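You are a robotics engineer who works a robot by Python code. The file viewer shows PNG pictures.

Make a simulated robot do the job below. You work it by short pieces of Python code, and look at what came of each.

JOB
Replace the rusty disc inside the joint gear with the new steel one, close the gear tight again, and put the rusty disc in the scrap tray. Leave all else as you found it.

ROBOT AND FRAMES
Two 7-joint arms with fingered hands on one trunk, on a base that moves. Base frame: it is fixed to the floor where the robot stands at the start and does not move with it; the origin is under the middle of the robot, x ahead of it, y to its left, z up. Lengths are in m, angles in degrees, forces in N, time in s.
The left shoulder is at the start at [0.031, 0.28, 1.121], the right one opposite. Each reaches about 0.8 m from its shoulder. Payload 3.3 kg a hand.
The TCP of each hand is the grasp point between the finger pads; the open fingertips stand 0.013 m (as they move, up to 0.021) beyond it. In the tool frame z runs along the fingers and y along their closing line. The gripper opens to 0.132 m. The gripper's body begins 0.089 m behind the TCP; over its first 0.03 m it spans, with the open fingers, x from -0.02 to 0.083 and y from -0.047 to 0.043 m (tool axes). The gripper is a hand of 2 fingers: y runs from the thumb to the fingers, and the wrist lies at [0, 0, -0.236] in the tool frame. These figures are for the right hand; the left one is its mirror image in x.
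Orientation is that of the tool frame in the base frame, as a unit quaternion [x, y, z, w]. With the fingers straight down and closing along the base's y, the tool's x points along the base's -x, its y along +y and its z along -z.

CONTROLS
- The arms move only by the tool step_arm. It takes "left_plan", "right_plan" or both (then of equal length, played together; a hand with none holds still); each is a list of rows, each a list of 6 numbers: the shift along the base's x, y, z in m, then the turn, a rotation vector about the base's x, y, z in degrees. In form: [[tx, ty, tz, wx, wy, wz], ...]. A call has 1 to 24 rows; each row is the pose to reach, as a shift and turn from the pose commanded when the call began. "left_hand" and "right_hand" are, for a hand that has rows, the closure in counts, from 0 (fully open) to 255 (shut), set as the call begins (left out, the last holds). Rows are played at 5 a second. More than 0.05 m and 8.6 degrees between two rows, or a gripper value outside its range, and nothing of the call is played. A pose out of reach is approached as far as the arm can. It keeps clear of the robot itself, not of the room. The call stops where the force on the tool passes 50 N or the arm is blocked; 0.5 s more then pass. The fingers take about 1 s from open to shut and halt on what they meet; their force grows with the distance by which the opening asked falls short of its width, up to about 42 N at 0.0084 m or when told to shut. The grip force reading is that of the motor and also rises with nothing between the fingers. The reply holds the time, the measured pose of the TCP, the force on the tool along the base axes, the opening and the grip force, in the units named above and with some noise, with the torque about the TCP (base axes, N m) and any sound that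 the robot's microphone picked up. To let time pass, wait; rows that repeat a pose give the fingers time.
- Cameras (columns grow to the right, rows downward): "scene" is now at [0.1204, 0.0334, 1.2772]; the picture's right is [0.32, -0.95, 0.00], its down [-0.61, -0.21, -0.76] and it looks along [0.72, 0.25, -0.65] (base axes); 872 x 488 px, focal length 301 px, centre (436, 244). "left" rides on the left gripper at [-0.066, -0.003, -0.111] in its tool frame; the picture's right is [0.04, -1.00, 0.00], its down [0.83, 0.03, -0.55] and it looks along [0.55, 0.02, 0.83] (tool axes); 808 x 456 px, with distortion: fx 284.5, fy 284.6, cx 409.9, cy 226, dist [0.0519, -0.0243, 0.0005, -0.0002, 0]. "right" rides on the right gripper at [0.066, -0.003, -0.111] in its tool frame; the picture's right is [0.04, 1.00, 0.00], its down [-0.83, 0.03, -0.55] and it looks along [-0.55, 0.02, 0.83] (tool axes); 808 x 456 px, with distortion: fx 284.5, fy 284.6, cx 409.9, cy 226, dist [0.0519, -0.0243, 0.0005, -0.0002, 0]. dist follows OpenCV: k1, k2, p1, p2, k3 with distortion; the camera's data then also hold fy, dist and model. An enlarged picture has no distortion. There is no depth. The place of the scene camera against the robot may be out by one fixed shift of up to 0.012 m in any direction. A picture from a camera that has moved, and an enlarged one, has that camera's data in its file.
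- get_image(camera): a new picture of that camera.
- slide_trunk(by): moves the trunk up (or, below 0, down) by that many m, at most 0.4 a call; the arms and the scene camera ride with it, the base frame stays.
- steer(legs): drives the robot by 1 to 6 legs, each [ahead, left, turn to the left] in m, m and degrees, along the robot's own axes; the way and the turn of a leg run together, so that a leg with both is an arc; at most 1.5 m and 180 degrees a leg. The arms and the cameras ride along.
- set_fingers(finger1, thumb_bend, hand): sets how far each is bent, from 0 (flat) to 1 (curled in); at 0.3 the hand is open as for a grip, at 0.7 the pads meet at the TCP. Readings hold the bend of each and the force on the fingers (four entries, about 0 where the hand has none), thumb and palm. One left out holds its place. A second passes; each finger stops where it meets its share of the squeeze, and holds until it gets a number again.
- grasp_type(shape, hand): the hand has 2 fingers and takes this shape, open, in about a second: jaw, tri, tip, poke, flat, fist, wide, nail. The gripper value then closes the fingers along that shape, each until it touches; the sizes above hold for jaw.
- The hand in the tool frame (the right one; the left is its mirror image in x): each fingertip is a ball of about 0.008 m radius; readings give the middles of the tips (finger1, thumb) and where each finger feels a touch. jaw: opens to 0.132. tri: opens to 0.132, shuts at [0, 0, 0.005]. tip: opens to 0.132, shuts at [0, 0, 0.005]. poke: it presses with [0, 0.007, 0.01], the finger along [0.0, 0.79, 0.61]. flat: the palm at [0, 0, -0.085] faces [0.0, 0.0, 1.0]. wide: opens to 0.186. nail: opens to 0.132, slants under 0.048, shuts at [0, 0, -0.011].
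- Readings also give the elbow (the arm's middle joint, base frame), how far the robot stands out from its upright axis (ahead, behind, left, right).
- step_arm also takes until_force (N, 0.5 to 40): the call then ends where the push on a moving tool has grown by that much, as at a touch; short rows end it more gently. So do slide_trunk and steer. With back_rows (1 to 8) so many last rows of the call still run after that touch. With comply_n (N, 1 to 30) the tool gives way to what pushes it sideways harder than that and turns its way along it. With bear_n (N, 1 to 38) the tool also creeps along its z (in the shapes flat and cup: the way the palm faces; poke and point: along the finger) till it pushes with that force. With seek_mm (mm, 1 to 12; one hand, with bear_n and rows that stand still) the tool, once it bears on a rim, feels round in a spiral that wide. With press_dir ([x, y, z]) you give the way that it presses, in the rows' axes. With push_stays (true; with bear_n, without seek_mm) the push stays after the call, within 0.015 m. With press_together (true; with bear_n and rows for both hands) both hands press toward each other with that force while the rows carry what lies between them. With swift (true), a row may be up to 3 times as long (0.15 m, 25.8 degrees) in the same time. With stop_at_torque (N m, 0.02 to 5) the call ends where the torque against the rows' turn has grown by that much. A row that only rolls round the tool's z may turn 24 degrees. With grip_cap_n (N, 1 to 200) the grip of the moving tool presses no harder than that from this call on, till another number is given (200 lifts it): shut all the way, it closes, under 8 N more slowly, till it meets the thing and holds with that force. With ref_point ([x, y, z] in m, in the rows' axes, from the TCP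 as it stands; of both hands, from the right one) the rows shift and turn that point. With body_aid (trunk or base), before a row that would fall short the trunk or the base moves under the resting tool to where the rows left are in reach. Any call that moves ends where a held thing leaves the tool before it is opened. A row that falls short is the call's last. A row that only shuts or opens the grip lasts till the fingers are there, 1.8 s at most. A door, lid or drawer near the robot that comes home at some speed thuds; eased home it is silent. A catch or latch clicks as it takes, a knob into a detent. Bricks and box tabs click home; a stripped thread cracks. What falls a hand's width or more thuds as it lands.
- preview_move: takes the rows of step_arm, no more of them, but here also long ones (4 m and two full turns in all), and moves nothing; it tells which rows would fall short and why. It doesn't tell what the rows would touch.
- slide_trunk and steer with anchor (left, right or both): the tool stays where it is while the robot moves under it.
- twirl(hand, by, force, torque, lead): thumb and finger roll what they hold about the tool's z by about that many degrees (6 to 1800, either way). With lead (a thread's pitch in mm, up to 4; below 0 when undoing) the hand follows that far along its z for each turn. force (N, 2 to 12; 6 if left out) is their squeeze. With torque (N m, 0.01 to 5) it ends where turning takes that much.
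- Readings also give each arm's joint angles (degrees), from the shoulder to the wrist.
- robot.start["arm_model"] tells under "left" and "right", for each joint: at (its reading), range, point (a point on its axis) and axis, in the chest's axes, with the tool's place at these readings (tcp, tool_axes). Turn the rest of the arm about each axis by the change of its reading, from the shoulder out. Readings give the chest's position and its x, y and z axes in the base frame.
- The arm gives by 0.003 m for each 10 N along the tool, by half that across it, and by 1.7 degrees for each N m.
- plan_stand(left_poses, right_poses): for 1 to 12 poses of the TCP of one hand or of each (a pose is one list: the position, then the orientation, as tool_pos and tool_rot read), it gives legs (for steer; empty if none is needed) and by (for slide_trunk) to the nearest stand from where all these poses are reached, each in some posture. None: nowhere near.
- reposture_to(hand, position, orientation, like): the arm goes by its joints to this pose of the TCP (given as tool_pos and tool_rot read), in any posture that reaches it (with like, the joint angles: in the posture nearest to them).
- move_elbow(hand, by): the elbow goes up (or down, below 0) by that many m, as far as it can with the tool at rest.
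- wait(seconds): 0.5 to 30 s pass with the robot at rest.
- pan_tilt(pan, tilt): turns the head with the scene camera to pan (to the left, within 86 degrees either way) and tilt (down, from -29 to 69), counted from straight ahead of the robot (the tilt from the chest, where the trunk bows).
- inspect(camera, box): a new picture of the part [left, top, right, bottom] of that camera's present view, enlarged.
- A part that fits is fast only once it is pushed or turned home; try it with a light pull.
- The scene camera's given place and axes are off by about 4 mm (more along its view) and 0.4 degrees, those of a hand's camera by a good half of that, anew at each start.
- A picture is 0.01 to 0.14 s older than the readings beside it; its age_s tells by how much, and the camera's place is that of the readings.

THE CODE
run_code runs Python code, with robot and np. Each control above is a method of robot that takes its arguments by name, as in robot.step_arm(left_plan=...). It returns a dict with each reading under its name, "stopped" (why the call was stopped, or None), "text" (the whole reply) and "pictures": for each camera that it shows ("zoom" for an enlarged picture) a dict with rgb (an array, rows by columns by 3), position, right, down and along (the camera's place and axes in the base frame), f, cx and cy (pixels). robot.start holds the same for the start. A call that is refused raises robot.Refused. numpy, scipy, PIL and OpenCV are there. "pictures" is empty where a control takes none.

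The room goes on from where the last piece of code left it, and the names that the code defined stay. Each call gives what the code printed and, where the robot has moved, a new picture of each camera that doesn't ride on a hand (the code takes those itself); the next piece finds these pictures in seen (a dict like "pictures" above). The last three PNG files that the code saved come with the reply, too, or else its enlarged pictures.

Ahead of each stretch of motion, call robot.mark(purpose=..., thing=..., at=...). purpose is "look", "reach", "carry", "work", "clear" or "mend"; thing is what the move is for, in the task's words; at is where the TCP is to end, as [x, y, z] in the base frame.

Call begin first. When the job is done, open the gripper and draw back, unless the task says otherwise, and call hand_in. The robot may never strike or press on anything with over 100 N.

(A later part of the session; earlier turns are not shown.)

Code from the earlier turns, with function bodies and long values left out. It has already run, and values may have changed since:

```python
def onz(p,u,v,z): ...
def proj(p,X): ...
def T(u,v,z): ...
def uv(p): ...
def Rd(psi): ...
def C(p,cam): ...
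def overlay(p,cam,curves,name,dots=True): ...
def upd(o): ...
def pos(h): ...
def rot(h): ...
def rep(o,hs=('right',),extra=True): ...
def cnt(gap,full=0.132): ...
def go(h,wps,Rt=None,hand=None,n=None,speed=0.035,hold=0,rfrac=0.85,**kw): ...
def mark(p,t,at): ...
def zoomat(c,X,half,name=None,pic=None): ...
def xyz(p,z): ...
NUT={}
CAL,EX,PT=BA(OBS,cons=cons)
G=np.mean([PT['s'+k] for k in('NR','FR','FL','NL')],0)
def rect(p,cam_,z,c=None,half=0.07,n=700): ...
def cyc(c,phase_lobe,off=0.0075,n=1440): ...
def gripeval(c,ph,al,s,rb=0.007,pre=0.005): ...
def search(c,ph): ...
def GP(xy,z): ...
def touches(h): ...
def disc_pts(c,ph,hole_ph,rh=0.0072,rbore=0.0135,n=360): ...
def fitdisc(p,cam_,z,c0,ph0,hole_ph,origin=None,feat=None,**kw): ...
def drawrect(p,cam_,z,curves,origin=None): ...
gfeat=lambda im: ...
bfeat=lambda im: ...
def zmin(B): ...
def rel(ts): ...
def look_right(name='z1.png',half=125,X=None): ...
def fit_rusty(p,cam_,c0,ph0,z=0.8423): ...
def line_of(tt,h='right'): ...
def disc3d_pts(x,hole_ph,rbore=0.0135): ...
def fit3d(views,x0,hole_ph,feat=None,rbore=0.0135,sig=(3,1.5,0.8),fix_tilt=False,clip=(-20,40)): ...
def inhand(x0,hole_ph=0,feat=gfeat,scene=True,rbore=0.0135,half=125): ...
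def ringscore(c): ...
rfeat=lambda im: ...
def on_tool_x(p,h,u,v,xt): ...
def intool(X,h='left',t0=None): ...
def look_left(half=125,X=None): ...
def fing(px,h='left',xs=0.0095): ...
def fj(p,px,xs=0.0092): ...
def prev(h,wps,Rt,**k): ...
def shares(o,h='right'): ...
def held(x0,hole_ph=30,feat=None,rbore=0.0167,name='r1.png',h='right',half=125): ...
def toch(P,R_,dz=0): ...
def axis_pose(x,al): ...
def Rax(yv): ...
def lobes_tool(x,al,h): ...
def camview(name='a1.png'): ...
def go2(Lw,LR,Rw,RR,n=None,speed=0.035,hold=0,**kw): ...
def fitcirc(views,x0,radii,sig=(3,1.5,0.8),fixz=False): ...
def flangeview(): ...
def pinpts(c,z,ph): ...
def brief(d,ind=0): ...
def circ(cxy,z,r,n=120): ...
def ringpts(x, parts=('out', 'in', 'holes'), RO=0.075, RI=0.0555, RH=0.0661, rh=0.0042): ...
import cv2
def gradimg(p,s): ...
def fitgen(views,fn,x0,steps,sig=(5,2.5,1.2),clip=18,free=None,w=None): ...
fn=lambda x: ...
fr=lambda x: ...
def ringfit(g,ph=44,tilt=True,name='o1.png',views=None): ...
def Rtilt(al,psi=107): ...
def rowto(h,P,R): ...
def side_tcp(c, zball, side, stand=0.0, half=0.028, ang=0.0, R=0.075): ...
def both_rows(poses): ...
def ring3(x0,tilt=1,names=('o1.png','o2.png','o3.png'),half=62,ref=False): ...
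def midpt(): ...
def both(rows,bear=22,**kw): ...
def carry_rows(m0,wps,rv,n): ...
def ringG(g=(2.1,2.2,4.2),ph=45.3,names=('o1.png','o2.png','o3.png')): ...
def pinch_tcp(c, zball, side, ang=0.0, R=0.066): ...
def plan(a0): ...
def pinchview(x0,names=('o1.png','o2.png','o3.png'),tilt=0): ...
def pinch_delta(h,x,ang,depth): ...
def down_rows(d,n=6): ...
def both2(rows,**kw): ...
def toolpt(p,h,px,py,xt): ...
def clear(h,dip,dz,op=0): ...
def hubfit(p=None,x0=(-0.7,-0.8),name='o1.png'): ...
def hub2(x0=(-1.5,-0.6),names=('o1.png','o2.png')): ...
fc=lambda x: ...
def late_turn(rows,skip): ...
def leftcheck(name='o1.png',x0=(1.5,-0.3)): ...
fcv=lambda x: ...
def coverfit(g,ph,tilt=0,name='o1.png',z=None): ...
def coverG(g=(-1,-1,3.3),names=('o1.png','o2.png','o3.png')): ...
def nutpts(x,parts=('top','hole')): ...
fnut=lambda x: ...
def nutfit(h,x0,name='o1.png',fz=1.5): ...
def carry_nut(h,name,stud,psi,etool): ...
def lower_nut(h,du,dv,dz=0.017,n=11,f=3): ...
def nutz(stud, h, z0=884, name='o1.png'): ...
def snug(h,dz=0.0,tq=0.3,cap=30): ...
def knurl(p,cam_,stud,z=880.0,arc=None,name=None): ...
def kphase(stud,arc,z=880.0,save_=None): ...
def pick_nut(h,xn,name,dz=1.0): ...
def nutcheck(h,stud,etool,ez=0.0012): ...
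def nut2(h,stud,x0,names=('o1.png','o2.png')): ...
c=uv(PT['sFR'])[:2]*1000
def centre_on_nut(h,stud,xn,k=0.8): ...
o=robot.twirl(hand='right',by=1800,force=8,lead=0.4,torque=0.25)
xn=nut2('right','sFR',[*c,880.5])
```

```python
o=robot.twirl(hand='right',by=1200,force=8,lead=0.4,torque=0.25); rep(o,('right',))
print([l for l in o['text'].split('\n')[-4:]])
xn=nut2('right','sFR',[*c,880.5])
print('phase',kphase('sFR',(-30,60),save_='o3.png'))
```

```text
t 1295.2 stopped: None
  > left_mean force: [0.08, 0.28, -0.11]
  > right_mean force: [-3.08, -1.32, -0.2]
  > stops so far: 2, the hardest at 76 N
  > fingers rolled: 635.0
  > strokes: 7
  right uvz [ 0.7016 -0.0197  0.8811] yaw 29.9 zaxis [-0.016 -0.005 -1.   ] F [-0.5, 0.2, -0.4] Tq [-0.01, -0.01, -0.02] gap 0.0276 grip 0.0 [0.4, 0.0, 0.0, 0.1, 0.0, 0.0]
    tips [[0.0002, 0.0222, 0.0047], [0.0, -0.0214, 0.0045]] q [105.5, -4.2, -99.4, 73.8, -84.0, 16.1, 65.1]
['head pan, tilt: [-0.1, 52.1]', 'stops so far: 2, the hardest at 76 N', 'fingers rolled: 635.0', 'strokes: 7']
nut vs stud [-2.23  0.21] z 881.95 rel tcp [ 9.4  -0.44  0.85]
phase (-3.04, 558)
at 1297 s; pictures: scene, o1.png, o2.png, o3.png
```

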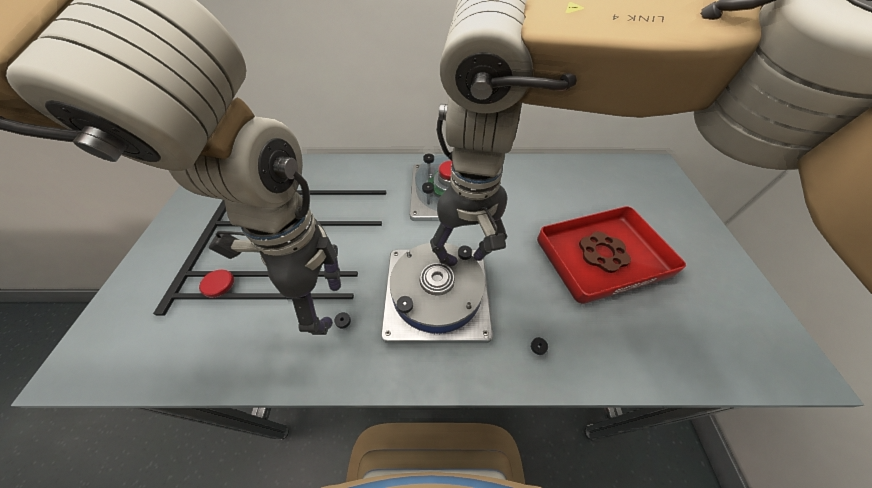

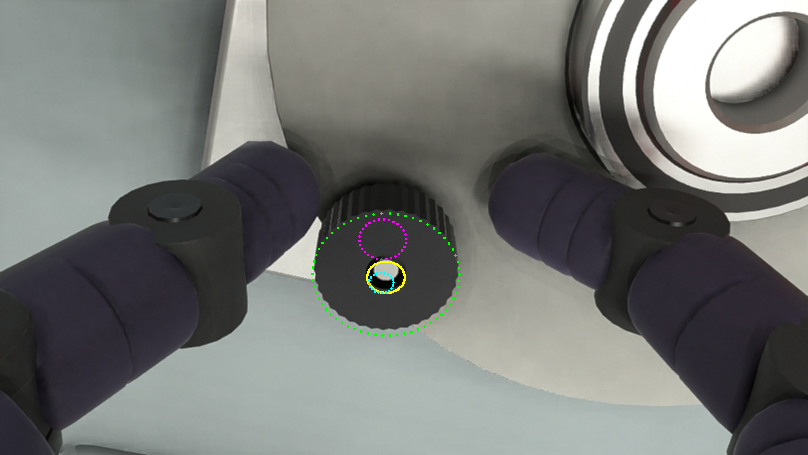

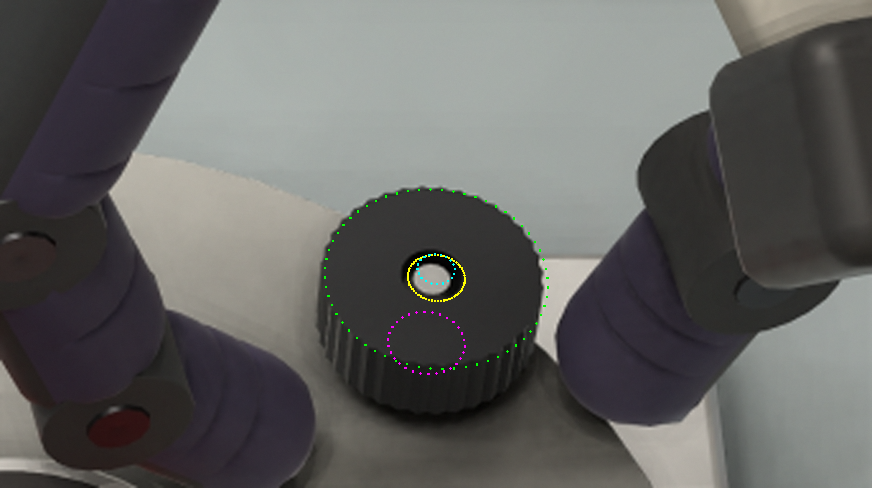

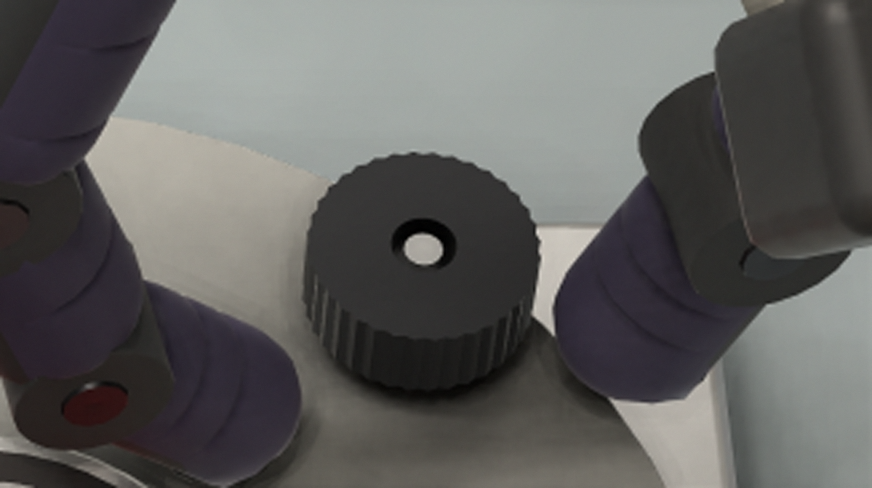

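```python
d=T(0.0098,-0.0005,0.0008)
o=robot.step_arm(right_plan=[[0]*6]+[[*(d*k),0,0,0] for k in (0.4,0.85,1)],right_hand=cnt(0.036)); rep(o,('right',))
def relnut(h,stud,z=881.0,name='o1.png'):
    c=uv(PT[stud])[:2]*1000
    p_=zoomat(h,pos(h),80)
    f_=lambda x: nutpts([*x[:3],11.7,3.15])
    x=fitgen([(p_,h)],f_,[*c,z],[1.5,1.5,1.5],sig=(10,5,2.5),clip=6)
    if name: overlay(p_,h,f_(x),name)
    rel=x-uv(pos(h))*1000; print('hand cam rel',rel.round(2),'tool',(rot(h).inv().apply(T(*rel))).round(2)); return rel
rel=relnut('right','sFR')
print('phase',kphase('sFR',(-50,50),save_='o3.png'))
print([l for l in o['text'].split('\n') if 'robot x' in l or 'chest pos' in l])
```

```text
t 1298.6 stopped: None
  > right joints allow a turn about the tool's z of: [110.0, -210.0]
  > stops so far: 2, the hardest at 76 N
  right uvz [ 0.7108 -0.0213  0.881 ] yaw 29.9 zaxis [-0.016 -0.005 -1.   ] F [0.1, 0.5, 0.1] Tq [-0.01, 0.02, -0.01] gap 0.0373 grip 0.0 [0.0, 0.1, 0.1, 0.0, 0.0, 0.0]
    tips [[-0.0006, 0.0258, 0.0051], [-0.0003, -0.0271, 0.0054]] q [108.8, -5.4, -105.6, 72.1, -79.0, 21.4, 64.5]
hand cam rel [ 40.6   -6.38 -58.05] tool [-39.13 -15.19  57.42]
phase (-2.71, 634)
['robot x, y, heading: [0.2779, 0.1143, 17.2]', 'chest position: [0.2894, 0.1195, 1.1389]']
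at 1299 s; pictures: scene, o1.png, o3.png
```

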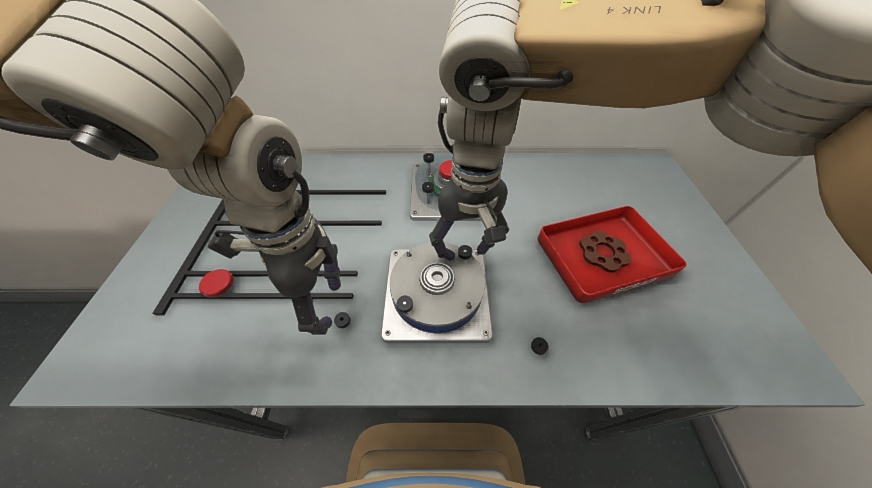

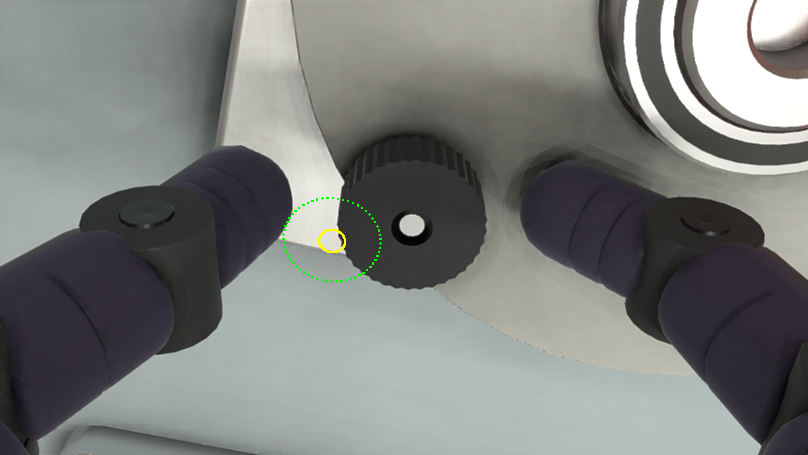

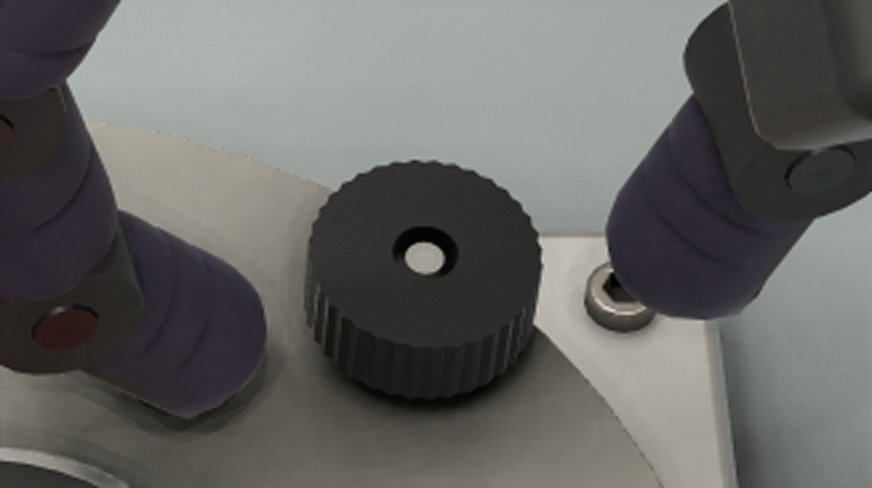

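```python
def relnut(h,z=880.3,name='o1.png'):
    p_=zoomat(h,pos(h),80); t=uv(pos(h))*1000
    f_=lambda x: nutpts([*x[:3],11.8,3.15])
    x=fitgen([(p_,h)],f_,[t[0],t[1],z],[1.0,1.0,0],sig=(7,4,2.5),clip=6)
    if name: overlay(p_,h,f_(x),name)
    rel=x-t; e=rot(h).inv().apply(T(*rel)); print('hand cam rel',rel.round(2),'tool',e.round(2)); return rel,e
rel,e=relnut('right')
def twist(h,stud,arc,steps=(4,8,12),cap=30):
    o=robot.step_arm(**{h+'_plan':[[0]*6]*2,h+'_hand':cnt(0.004)},grip_cap_n=cap); rep(o,(h,))
    print('phase',kphase(stud,arc))
    r0=rot(h)
    o=robot.step_arm(**{h+'_plan':[[0,0,0,0,0,-a_] for a_ in steps]},stop_at_torque=0.25); rep(o,(h,))
    print('turned',np.degrees((rot(h)*r0.inv()).as_rotvec()[2]).round(1),'phase',kphase(stud,arc,save_='o3.png'))
    return o
if abs(e[0])<1.6: o=twist('right','sFR',(-40,50))
```

```text
hand cam rel [ 0.23  1.26 -0.7 ] tool [-0.52  1.17  0.69]
t 1299.8 stopped: None
  > left_mean force: [0.38, -0.1, -0.19]
  > right_mean force: [-1.38, -0.22, 0.48]
  > right_touch: [[-0.0013, 0.0121, 0.0039], [0.0004, -0.0109, 0.0043]]
  > right joints allow a turn about the tool's z of: [110.0, -210.0]
  > stops so far: 2, the hardest at 76 N
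  right uvz [ 0.7105 -0.0218  0.8809] yaw 30.1 zaxis [-0.018 -0.003 -1.   ] F [-1.8, -2.2, -0.5] Tq [0.01, 0.04, 0.07] gap 0.0142 grip 30.0 [27.2, 0.0, 0.0, 0.0, 27.2, 0.0]
    tips [[-0.0001, 0.0136, 0.0038], [-0.0001, -0.0127, 0.0048]] q [108.7, -5.3, -105.6, 72.4, -79.0, 21.3, 64.5]
phase (-3.06, 585)
t 1300.9 stopped: None
  > right_touch: [[-0.0011, 0.0113, 0.0043], [-0.0011, -0.01, 0.0034]]
  > right joints allow a turn about the tool's z of: [100.0, -200.0]
  > stops so far: 2, the hardest at 76 N
  right uvz [ 0.7087 -0.0215  0.8789] yaw 18.1 zaxis [-0.02  -0.001 -1.   ] F [-7.5, -1.4, 0.7] Tq [0.04, 0.11, 0.03] gap 0.0142 grip 30.2 [25.7, 0.1, 0.1, 0.0, 24.9, 0.0]
    tips [[-0.0001, 0.0136, 0.0038], [-0.0001, -0.0127, 0.0048]] q [109.6, -5.4, -108.2, 73.5, -76.0, 23.1, 77.9]
turned -12.1 phase (-1.05, 600)
at 1301 s; pictures: scene, o1.png, o3.png
```

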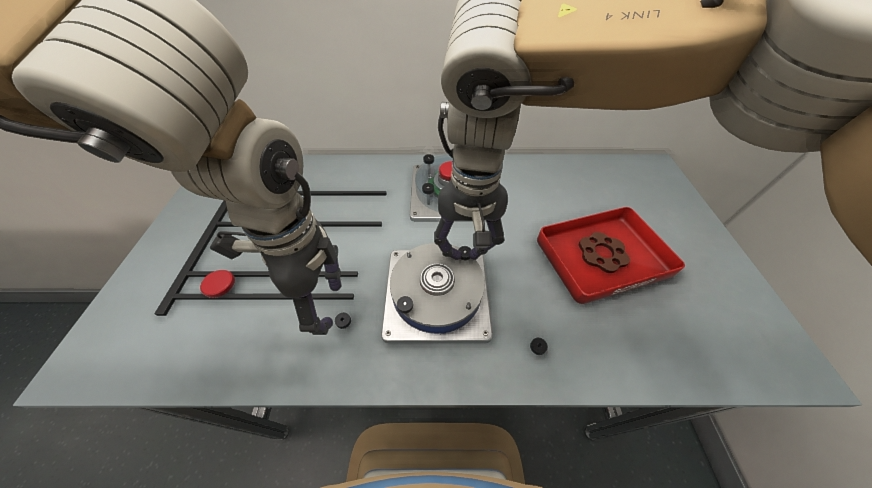

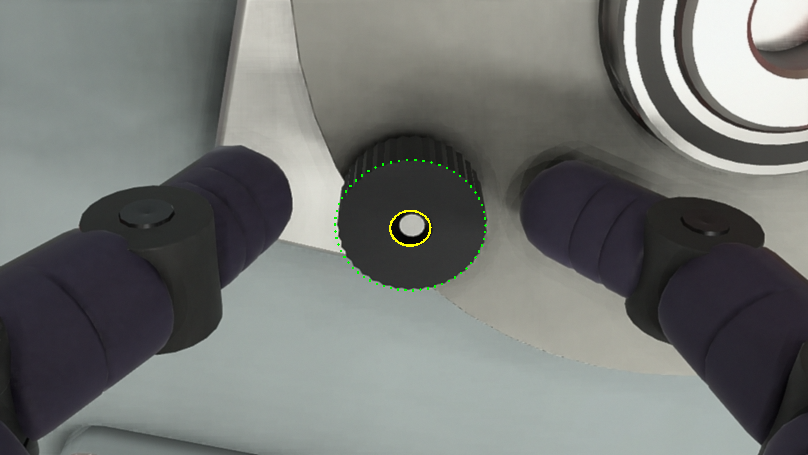

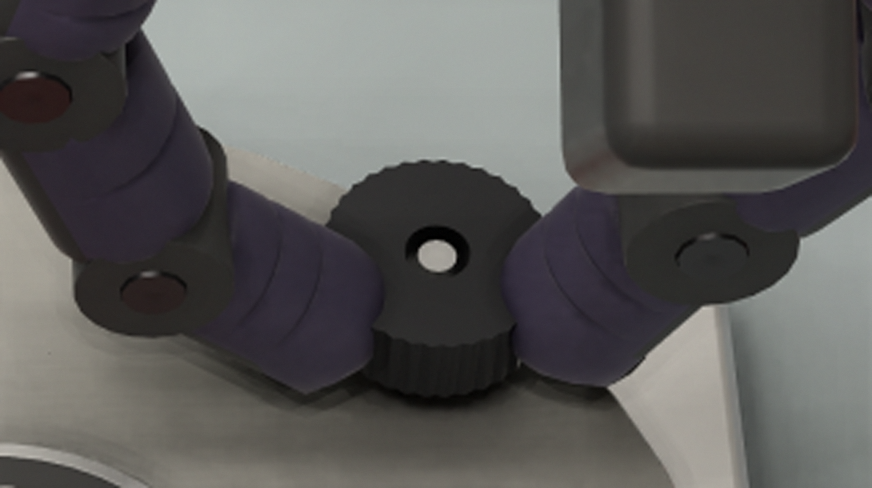

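```python
d=T(0.0015,0.0003,0.0008)
o=robot.step_arm(right_plan=[[*d,0,0,0]]*3,right_hand=cnt(0.004),grip_cap_n=16); rep(o,('right',))
rel,e=relnut('right',name=None); print('phase',kphase('sFR',(-40,50)))
r0=rot('right')
o=robot.step_arm(right_plan=[[0,0,0,0,0,-6.0*i] for i in range(1,15)],stop_at_torque=0.09); rep(o,('right',))
print('turned',np.degrees((rot('right')*r0.inv()).as_rotvec()[2]).round(1),'phase',kphase('sFR',(-40,50),save_='o3.png'))
rel,e=relnut('right')
```

```text
t 1301.8 stopped: None
  > left_mean force: [-0.23, -0.37, -0.23]
  > right_mean force: [-14.0, -5.13, 0.06]
  > right_touch: [[-0.0003, 0.0102, 0.0037], [-0.0026, -0.0105, 0.0041]]
  > right joints allow a turn about the tool's z of: [100.0, -190.0]
  > stops so far: 2, the hardest at 76 N
  right uvz [ 0.7058 -0.022   0.8809] yaw 18.1 zaxis [-0.031 -0.002 -1.   ] F [-12.8, -4.7, -0.8] Tq [-0.09, 0.07, 0.0] gap 0.0125 grip 17.0 [16.6, 0.0, 0.0, 0.1, 17.1, 0.0]
    tips [[0.0007, 0.013, 0.0051], [-0.0001, -0.0127, 0.0048]] q [109.7, -5.8, -108.3, 72.9, -76.2, 23.7, 77.7]
hand cam rel [ 6.07  1.67 -0.6 ] tool [-6.11  1.56  0.41]
phase (-0.19, 588)
t 1302.9 stopped: stopped in row 4 (right hand): the torque grew by the amount asked; the commanded pose is now the measured one
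  > right_touch: [[-0.0018, 0.0074, 0.0032], [-0.0022, -0.0071, 0.0029]]
  > right joints allow a turn about the tool's z of: [80.0, -170.0]
  > stops so far: 2, the hardest at 76 N
  > stopped in row 4 (right hand): the torque grew by the amount asked; the commanded pose is now the measured one
  right uvz [ 0.7023 -0.0183  0.8792] yaw 8.8 zaxis [-0.039 -0.001 -0.999] F [-10.9, -1.9, 0.8] Tq [-0.02, 0.03, 0.02] gap 0.009 grip 16.2 [11.1, 0.1, 0.0, 0.0, 9.7, 0.0]
    tips [[0.0001, 0.0077, 0.0027], [0.0005, -0.0087, 0.0029]] q [112.8, -6.4, -113.2, 76.0, -70.3, 27.6, 91.0]
turned -9.2 phase (-3.21, 26)
hand cam rel [-5.32  1.68  1.1 ] tool [ 5.54  0.9  -0.89]
at 1303 s; pictures: scene, o3.png, o1.png
```

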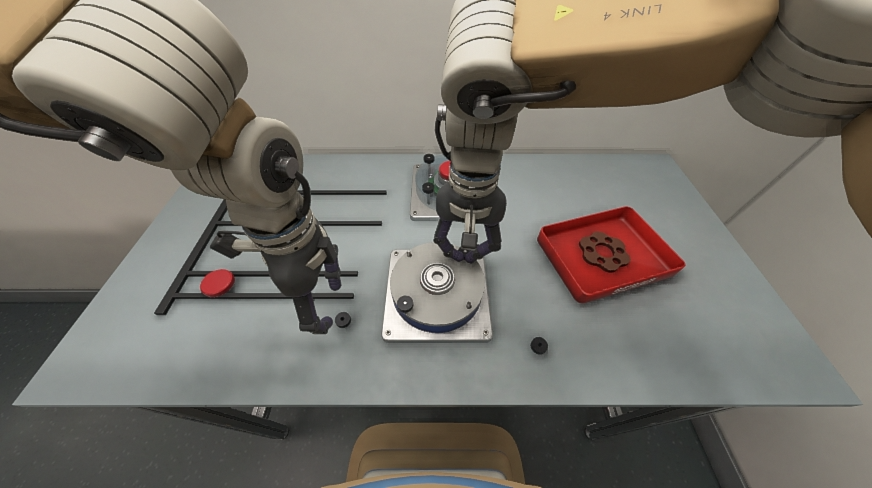

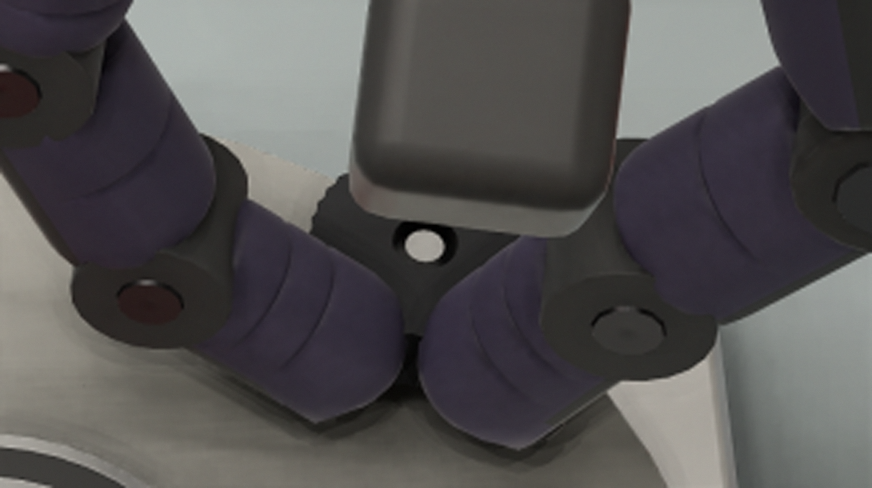

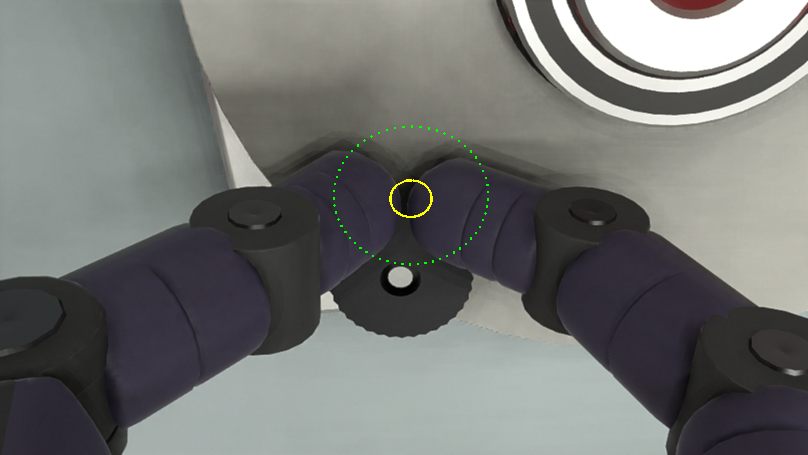

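```python
mark('mend','far right thumb nut',xyz(PT['sFR'],0.8822))
o=robot.step_arm(right_plan=[[0]*6]*2,right_hand=cnt(0.037)); rep(o,('right',))
def tipdepth(p,cam_,stud,name=None):
    c=uv(PT[stud])[:2]*1000
    f_=lambda x: nutpts([x[0],x[1],880.5,x[2],x[3]])
    x=fitgen([(p,cam_)],f_,[*c,11.8,3.2],[.7,.7,.2,.1],sig=(10,5,2.5),clip=6)
    fh=lambda y: nutpts([y[0],y[1],880.5,y[2],y[2]])[:1]
    y=fitgen([(p,cam_)],fh,[x[0],x[1],3.25],[.2,.2,.1],sig=(2.5,1.5),clip=4)
    q=C(p,cam_); px=proj(q,np.array([T(y[0]/1000,y[1]/1000,0.8805)]))[0]
    g=np.asarray(p['rgb']).astype(float).mean(2); yy,xx=np.mgrid[:g.shape[0],:g.shape[1]]
    rr=np.linalg.norm(proj(q,fh(y)[0])-px,axis=1).max()
    m=np.hypot(xx-px[0],yy-px[1])<rr; thr=(g[m].max()+np.percentile(g[m],10))/2; w=m&(g>thr)
    tc=np.array([xx[w].mean(),yy[w].mean()])
    dz=proj(q,np.array([T(y[0]/1000,y[1]/1000,0.8795)]))[0]-px
    dep=np.dot(tc-px,dz)/np.dot(dz,dz)
    print(stud,cam_,'rim',x.round(2),'hole',y.round(2),'tip under top %.2f mm'%dep,'side resid px %.1f'%np.cross(tc-px,dz/np.linalg.norm(dz)))
    if name: overlay(p,cam_,f_(x)[:1]+fh(y),name)
    return x
for st,nm in (('sNL','o1.png'),('sFR','o2.png')):
    tipdepth(zoomat('scene',xyz(PT[st],0.88),12),'scene',st,nm)
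p_=zoomat('right',xyz(PT['sFR'],0.88),45); xr_=tipdepth(p_,'right','sFR','o3.png')
print('rel',(xr_[:2]-uv(pos('right'))[:2]*1000).round(2))
```

```text
t 1304.8 stopped: None
  > left_mean force: [-0.03, -0.03, 0.03]
  > right_mean force: [-4.47, 0.14, 2.29]
  > right joints allow a turn about the tool's z of: [80.0, -170.0]
  > stops so far: 2, the hardest at 76 N
  right uvz [ 0.7018 -0.0177  0.8803] yaw 8.8 zaxis [-0.037  0.    -0.999] F [0.6, 0.0, 1.5] Tq [0.03, 0.03, 0.01] gap 0.0379 grip 0.1 [0.0, 0.0, 0.0, 0.0, 0.0, 0.0]
    tips [[-0.0002, 0.0271, 0.0049], [-0.0003, -0.0273, 0.005]] q [112.9, -6.2, -112.8, 76.3, -70.5, 27.5, 91.1]
sNL scene rim [618.72  73.02  11.91   3.49] hole [618.61  72.96   3.35] tip under top 0.66 mm side resid px 0.0
sFR scene rim [713.03 -19.89  12.23   3.3 ] hole [713.31 -19.74   3.13] tip under top 0.41 mm side resid px 0.7
sFR right rim [711.7  -20.23  12.01   3.12] hole [711.97 -20.23   3.14] tip under top 1.55 mm side resid px -1.0
rel [ 9.9  -2.57]
at 1305 s; pictures: scene, o1.png, o2.png, o3.png
```

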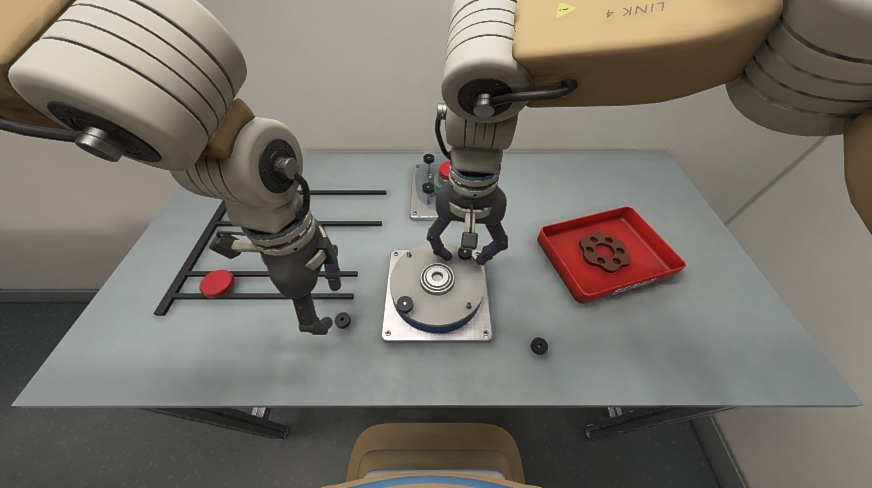

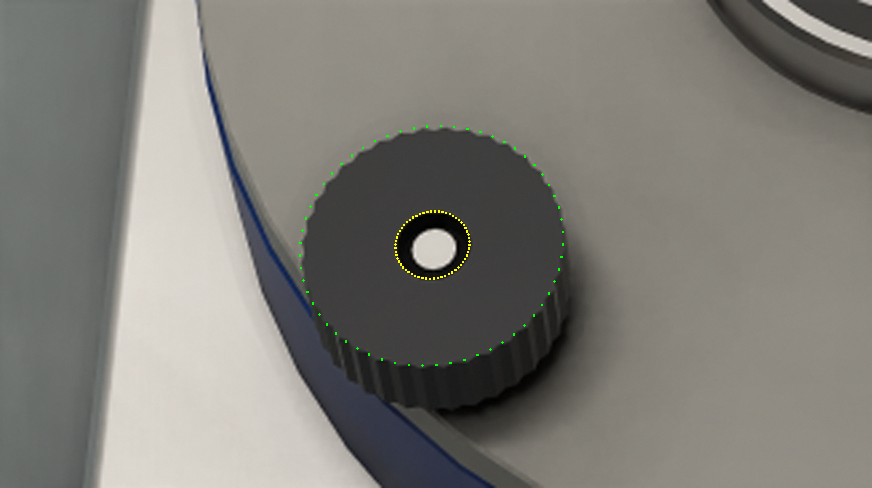

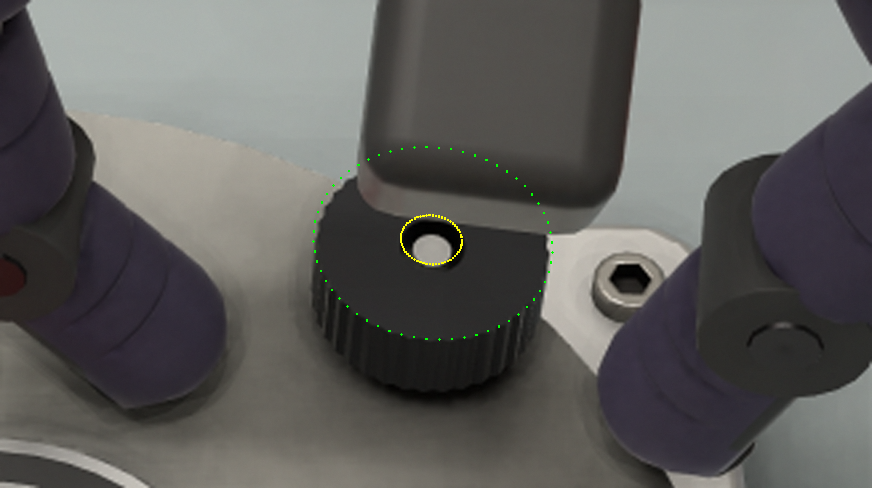

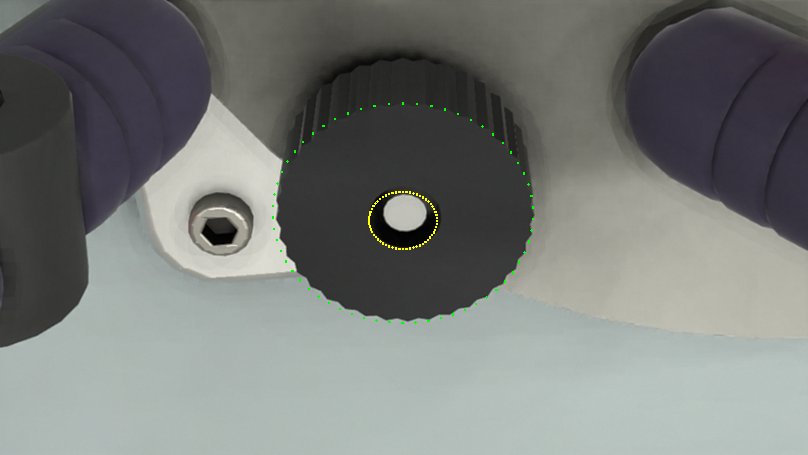

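```python
tg=pos('right')+T(0.0103,-0.0024,0.0012)
go('right',[tg],Rd(9),n=4)
def hphase(h,arc=70,z=880.5,name=None):
    # knurl phase on the rim's side away from the hand camera
    p=zoomat(h,pos(h),60); t=uv(pos(h))*1000
    q=C(p,h); g=np.asarray(p['rgb']).astype(float).mean(2)
    x=fitgen([(p,h)],lambda x: nutpts([x[0],x[1],z,11.9,3.3]),[t[0],t[1]],[1,1],sig=(9,5,2.5),clip=6)
    cu=uv(np.array(q['position']))[:2]*1000; a0=np.degrees(np.arctan2(*(x-cu)[::-1]))
    th=np.radians(a0+np.arange(-arc/2,arc/2,0.5)); rs=np.arange(11.3,12.6,0.05)
    P=np.array([[T((x[0]+r_*np.cos(k))/1000,(x[1]+r_*np.sin(k))/1000,z/1000) for k in th] for r_ in rs])
    px=proj(q,P.reshape(-1,3)).reshape(len(rs),len(th),2).astype(np.float32)
    y=cv2.remap(g.astype(np.float32),px[...,0],px[...,1],cv2.INTER_LINEAR).mean(0)
    y=y-np.polyval(np.polyfit(th,y,3),th); F=(np.hanning(len(th))*y*np.exp(-1j*36*th)).sum()
    e=rot(h).inv().apply(T(*(np.r_[x,z]-t)))
    if name: overlay(p,h,nutpts([x[0],x[1],z,11.9,3.3]),name)
    return dict(phase=round(float(-np.degrees(np.angle(F))/36),2),amp=round(float(abs(F))),e=e.round(2))
print(hphase('right',name='o1.png'))
```

```text
t 1306.0 stopped: None
  > right joints allow a turn about the tool's z of: [90.0, -160.0]
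  > stops so far: 2, the hardest at 76 N
  right uvz [ 0.7167 -0.0221  0.8812] yaw 8.5 zaxis [ 0.004 -0.001 -1.   ] F [-0.6, 0.9, 0.4] Tq [0.01, 0.02, -0.06] gap 0.0373 grip 0.0 [0.0, 0.1, 0.1, 0.0, 0.0, 0.0]
    tips [[0.0003, 0.0256, 0.0047], [-0.0003, -0.0273, 0.005]] q [113.1, -5.9, -113.5, 75.6, -70.0, 25.7, 90.6]
{'phase': 2.1, 'amp': 3, 'e': array([-3.62, -9.44,  0.72])}
at 1306 s; pictures: scene, o1.png
```

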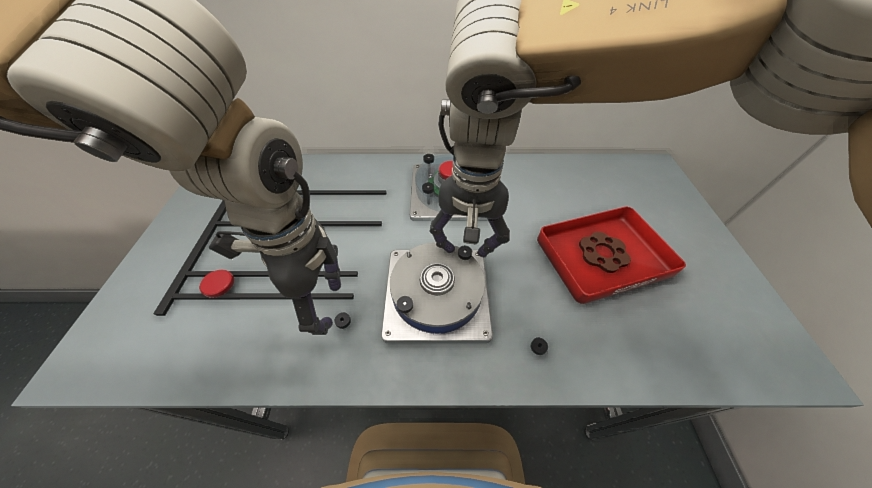

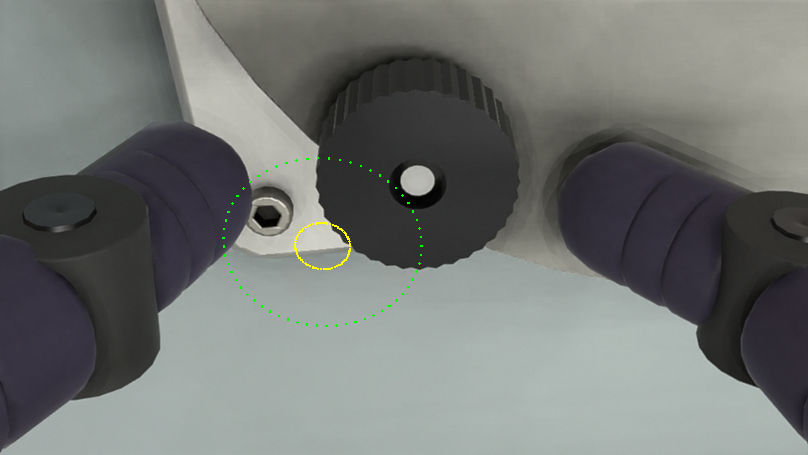

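```python
def hphase(h,stud,arc=70,z=880.5,name=None):
    p=zoomat(h,pos(h),60); t=uv(pos(h))*1000
    q=C(p,h); g=np.asarray(p['rgb']).astype(float).mean(2)
    px0=proj(q,np.array([xyz(PT[stud],z/1000)]))[0]
    gb=cv2.GaussianBlur(g,(0,0),6)-cv2.GaussianBlur(g,(0,0),22)
    yy,xx=np.mgrid[:g.shape[0],:g.shape[1]]; gb[np.hypot(xx-px0[0],yy-px0[1])>40]=-1e9
    iy,ix=np.unravel_index(np.argmax(gb),gb.shape)
    x0=uv(onz(q,ix,iy,z/1000-0.0008))[:2]*1000
    x=fitgen([(p,h)],lambda x: nutpts([x[0],x[1],z,11.9,3.3]),x0,[.4,.4],sig=(4,2.5),clip=6)
    cu=uv(np.array(q['position']))[:2]*1000; a0=np.degrees(np.arctan2(*(x-cu)[::-1]))
    th=np.radians(a0+np.arange(-arc/2,arc/2,0.5)); rs=np.arange(11.0,12.9,0.05)
    P=np.array([[T((x[0]+r_*np.cos(k))/1000,(x[1]+r_*np.sin(k))/1000,z/1000) for k in th] for r_ in rs])
    px=proj(q,P.reshape(-1,3)).reshape(len(rs),len(th),2).astype(np.float32)
    y=cv2.remap(g.astype(np.float32),px[...,0],px[...,1],cv2.INTER_LINEAR).mean(0)
    y=y-np.polyval(np.polyfit(th,y,3),th); F=(np.hanning(len(th))*y*np.exp(-1j*36*th)).sum()
    rel=np.r_[x,z]-t; e=rot(h).inv().apply(T(*rel))
    if name: overlay(p,h,nutpts([x[0],x[1],z,11.9,3.3]),name)
    return dict(phase=round(float(-np.degrees(np.angle(F))/36),2),amp=round(float(abs(F))),e=e.round(2),rel=rel.round(2))
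hp=hphase('right','sFR'); print(hp)
d=T(hp['rel'][0]*0.0008,hp['rel'][1]*0.0008,0)
o=robot.step_arm(right_plan=[[*(d*0.6),0,0,0],[*d,0,0,0]]); rep(o,('right',))
hp=hphase('right','sFR',name='o1.png'); print(hp)
```

```text
{'phase': 1.24, 'amp': 287, 'e': array([5.1 , 1.31, 0.68]), 'rel': array([-4.84,  2.05, -0.7 ])}
t 1306.7 stopped: None
  > right joints allow a turn about the tool's z of: [80.0, -170.0]
  > stops so far: 2, the hardest at 76 N
  right uvz [ 0.7135 -0.0192  0.8826] yaw 8.5 zaxis [ 0.004 -0.001 -1.   ] F [-0.4, 0.2, -0.5] Tq [-0.02, 0.0, 0.0] gap 0.0373 grip 0.1 [0.0, 0.0, 0.0, 0.0, 0.0, 0.0]
    tips [[0.0003, 0.0256, 0.0047], [-0.0003, -0.0273, 0.005]] q [113.2, -5.7, -112.8, 76.7, -70.2, 25.1, 91.5]
{'phase': 1.16, 'amp': 292, 'e': array([ 1.37, -1.63,  2.1 ]), 'rel': array([-1.58, -1.41, -2.1 ])}
at 1307 s; pictures: scene, o1.png
```

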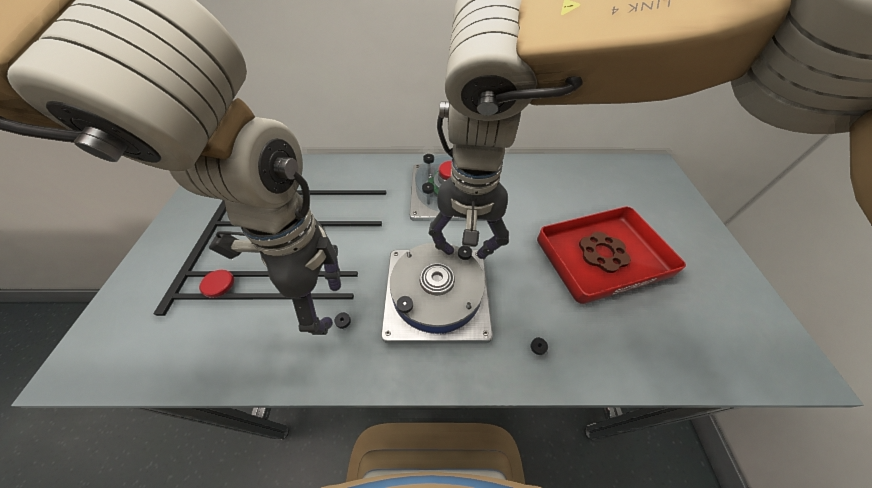

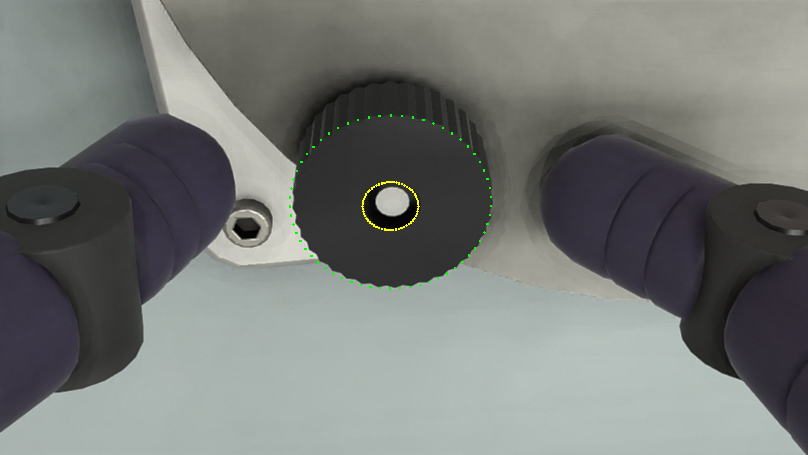

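```python
mark('work','far right thumb nut: tighten',pos('right'))
d=T(-0.0008,-0.0007,-0.001)
o=robot.step_arm(right_plan=[[*d,0,0,0]]*3,right_hand=cnt(0.008),grip_cap_n=13); rep(o,('right',))
print(hphase('right','sFR'))
def steps(h,stud,n,a_=5):
    for k in range(n):
        r0=rot(h)
        o=robot.step_arm(**{h+'_plan':[[0,0,0,0,0,-a_]]*3}); upd(o)
        hp=hphase(h,stud,name='o1.png')
        F=np.array(o[h+'_mean force']); r_=T(*hp['rel'])/1000
        print(k,'step',np.degrees((rot(h)*r0.inv()).as_rotvec()[2]).round(1),'Tz',o[h+'_torque'][2],'about nut %.3f'%(o[h+'_torque'][2]-np.cross(r_,F)[2]),'F',F,o[h+'_finger forces'][::4],hp)
        if np.linalg.norm(F[:2])>8: break
    return o
o=steps('right','sFR',3)
```

```text
t 1307.8 stopped: None
  > left_mean force: [0.2, -0.08, 0.04]
  > right_mean force: [-0.02, -0.29, 1.0]
  > right_touch: [[0.0001, 0.0134, 0.0052], [-0.0011, -0.011, 0.0043]]
  > right joints allow a turn about the tool's z of: [80.0, -170.0]
  > stops so far: 2, the hardest at 76 N
  right uvz [ 0.7111 -0.0204  0.8805] yaw 8.5 zaxis [ 0.004 -0.001 -1.   ] F [0.1, -0.5, 0.2] Tq [-0.02, -0.02, -0.02] gap 0.0142 grip 13.2 [11.5, 0.0, 0.0, 0.0, 11.9, 0.0]
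    tips [[0.0001, 0.0147, 0.0048], [0.0001, -0.0127, 0.0035]] q [113.0, -5.4, -112.7, 77.3, -70.2, 24.8, 91.9]
{'phase': 1.54, 'amp': 275, 'e': array([-1.03,  0.09,  0.  ]), 'rel': array([ 1.03, -0.06,  0.  ])}
0 step -5.1 Tz 0.03 about nut 0.030 F [-1.56 -0.33  1.24] [7.0, 6.1] {'phase': 0.89, 'amp': 280, 'e': array([-2.25,  0.54,  0.02]), 'rel': array([2.31, 0.  , 0.  ])}
1 step -4.5 Tz 0.1 about nut 0.089 F [-4.55  0.3   0.62] [13.2, 11.6] {'phase': 0.26, 'amp': 260, 'e': array([-1.85,  2.22, -0.3 ]), 'rel': array([2.45, 1.54, 0.3 ])}
2 step -5.2 Tz 0.16 about nut 0.156 F [-5.76  0.05 -0.2 ] [13.8, 11.4] {'phase': 0.11, 'amp': 252, 'e': array([-2.52,  0.99, -0.58]), 'rel': array([ 2.7 , -0.08,  0.6 ])}
at 1310 s; pictures: scene, o1.png
```

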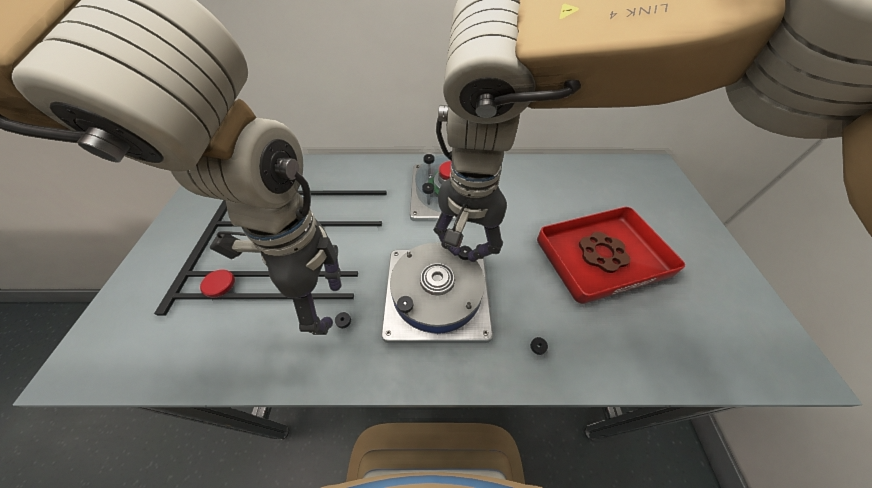

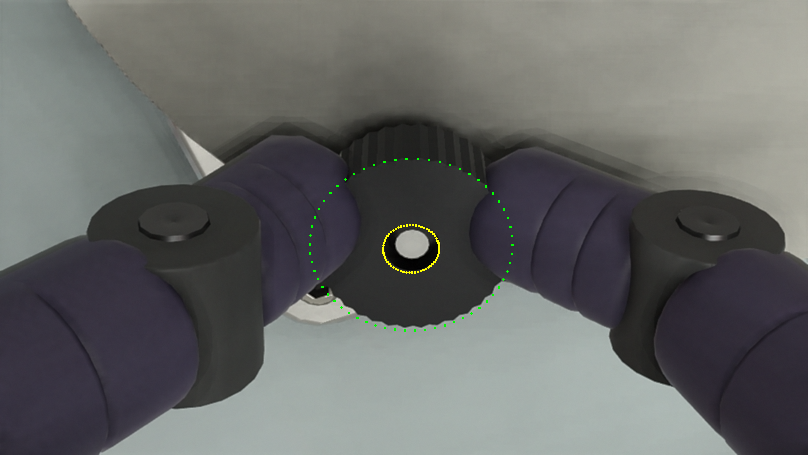

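```python
cr=NUT['near right']['c']/1000; cl=NUT['far left']['c']/1000
mark('clear','far right thumb nut',T(cr[0],cr[1],0.90))
o=robot.step_arm(right_plan=[[0]*6]+[[0,0,z,0,0,0] for z in (0.002,0.012,0.024)],right_hand=cnt(0.040)); rep(o,('right',))
mark('reach','far left thumb nut',T(cl[0],cl[1],0.835))
go2([T(0.6125,0.1743,0.885),T(cl[0],cl[1],0.859)],Rd(140),[T(0.68,-0.07,0.915),T(cr[0],cr[1]-0.01,0.90)],Rd(107))
xn=nutfit('left',NUT['far left']['c'],name=None)
xn=nutfit('left',[xn[0],xn[1],834.0],fz=0)
sc=zoomat('scene',xyz(G,0.87),50,'o2.png')
```

```text
t 1313.2 stopped: None
  > right joints allow a turn about the tool's z of: [70.0, -170.0]
  > stops so far: 2, the hardest at 76 N
  right uvz [ 0.7117 -0.0207  0.9054] yaw -6.5 zaxis [ 0.015 -0.006 -1.   ] F [-0.1, 1.2, -0.3] Tq [0.0, 0.0, 0.0] gap 0.0408 grip 0.1 [0.0, 0.0, 0.0, 0.0, 0.1, 0.1]
    tips [[-0.0003, 0.0271, 0.0052], [-0.0007, -0.0285, 0.0042]] q [117.2, -5.8, -113.2, 77.9, -70.0, 28.3, 107.7]
t 1318.9 stopped: None
  > left joints allow a turn about the tool's z of: [220.0, -130.0]
  > right joints allow a turn about the tool's z of: [150.0, -190.0]
  > stops so far: 2, the hardest at 76 N
  left uvz [0.6138 0.1725 0.858 ] yaw 139.9 zaxis [ 0.005 -0.004 -1.   ] F [0.4, 0.0, 0.2] Tq [-0.01, 0.0, 0.01] gap 0.0395 grip 0.2 [0.0, 0.0, 0.1, 0.0, 0.0, 0.0]
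    tips [[0.0, 0.0275, 0.0063], [-0.0001, -0.0291, 0.0051]] q [111.4, 16.5, -107.8, 120.3, -70.3, 9.3, 45.2]
  right uvz [ 0.5748 -0.1366  0.8983] yaw 107.1 zaxis [ 0.002 -0.009 -1.   ] F [0.5, -0.2, 0.2] Tq [0.02, -0.01, 0.02] gap 0.0408 grip 0.1 [0.0, 0.1, 0.0, 0.1, 0.0, 0.0]
    tips [[-0.0003, 0.0271, 0.0052], [-0.0007, -0.0285, 0.0042]] q [131.4, 16.8, -118.9, 134.0, -53.9, 16.3, 23.0]
nut [614.12 174.03 833.89] rel [  0.37   1.54 -24.11]
nut [614.09 174.1  834.  ] rel [  0.34   1.6  -24.  ]
at 1319 s; pictures: scene, o1.png, o2.png
```

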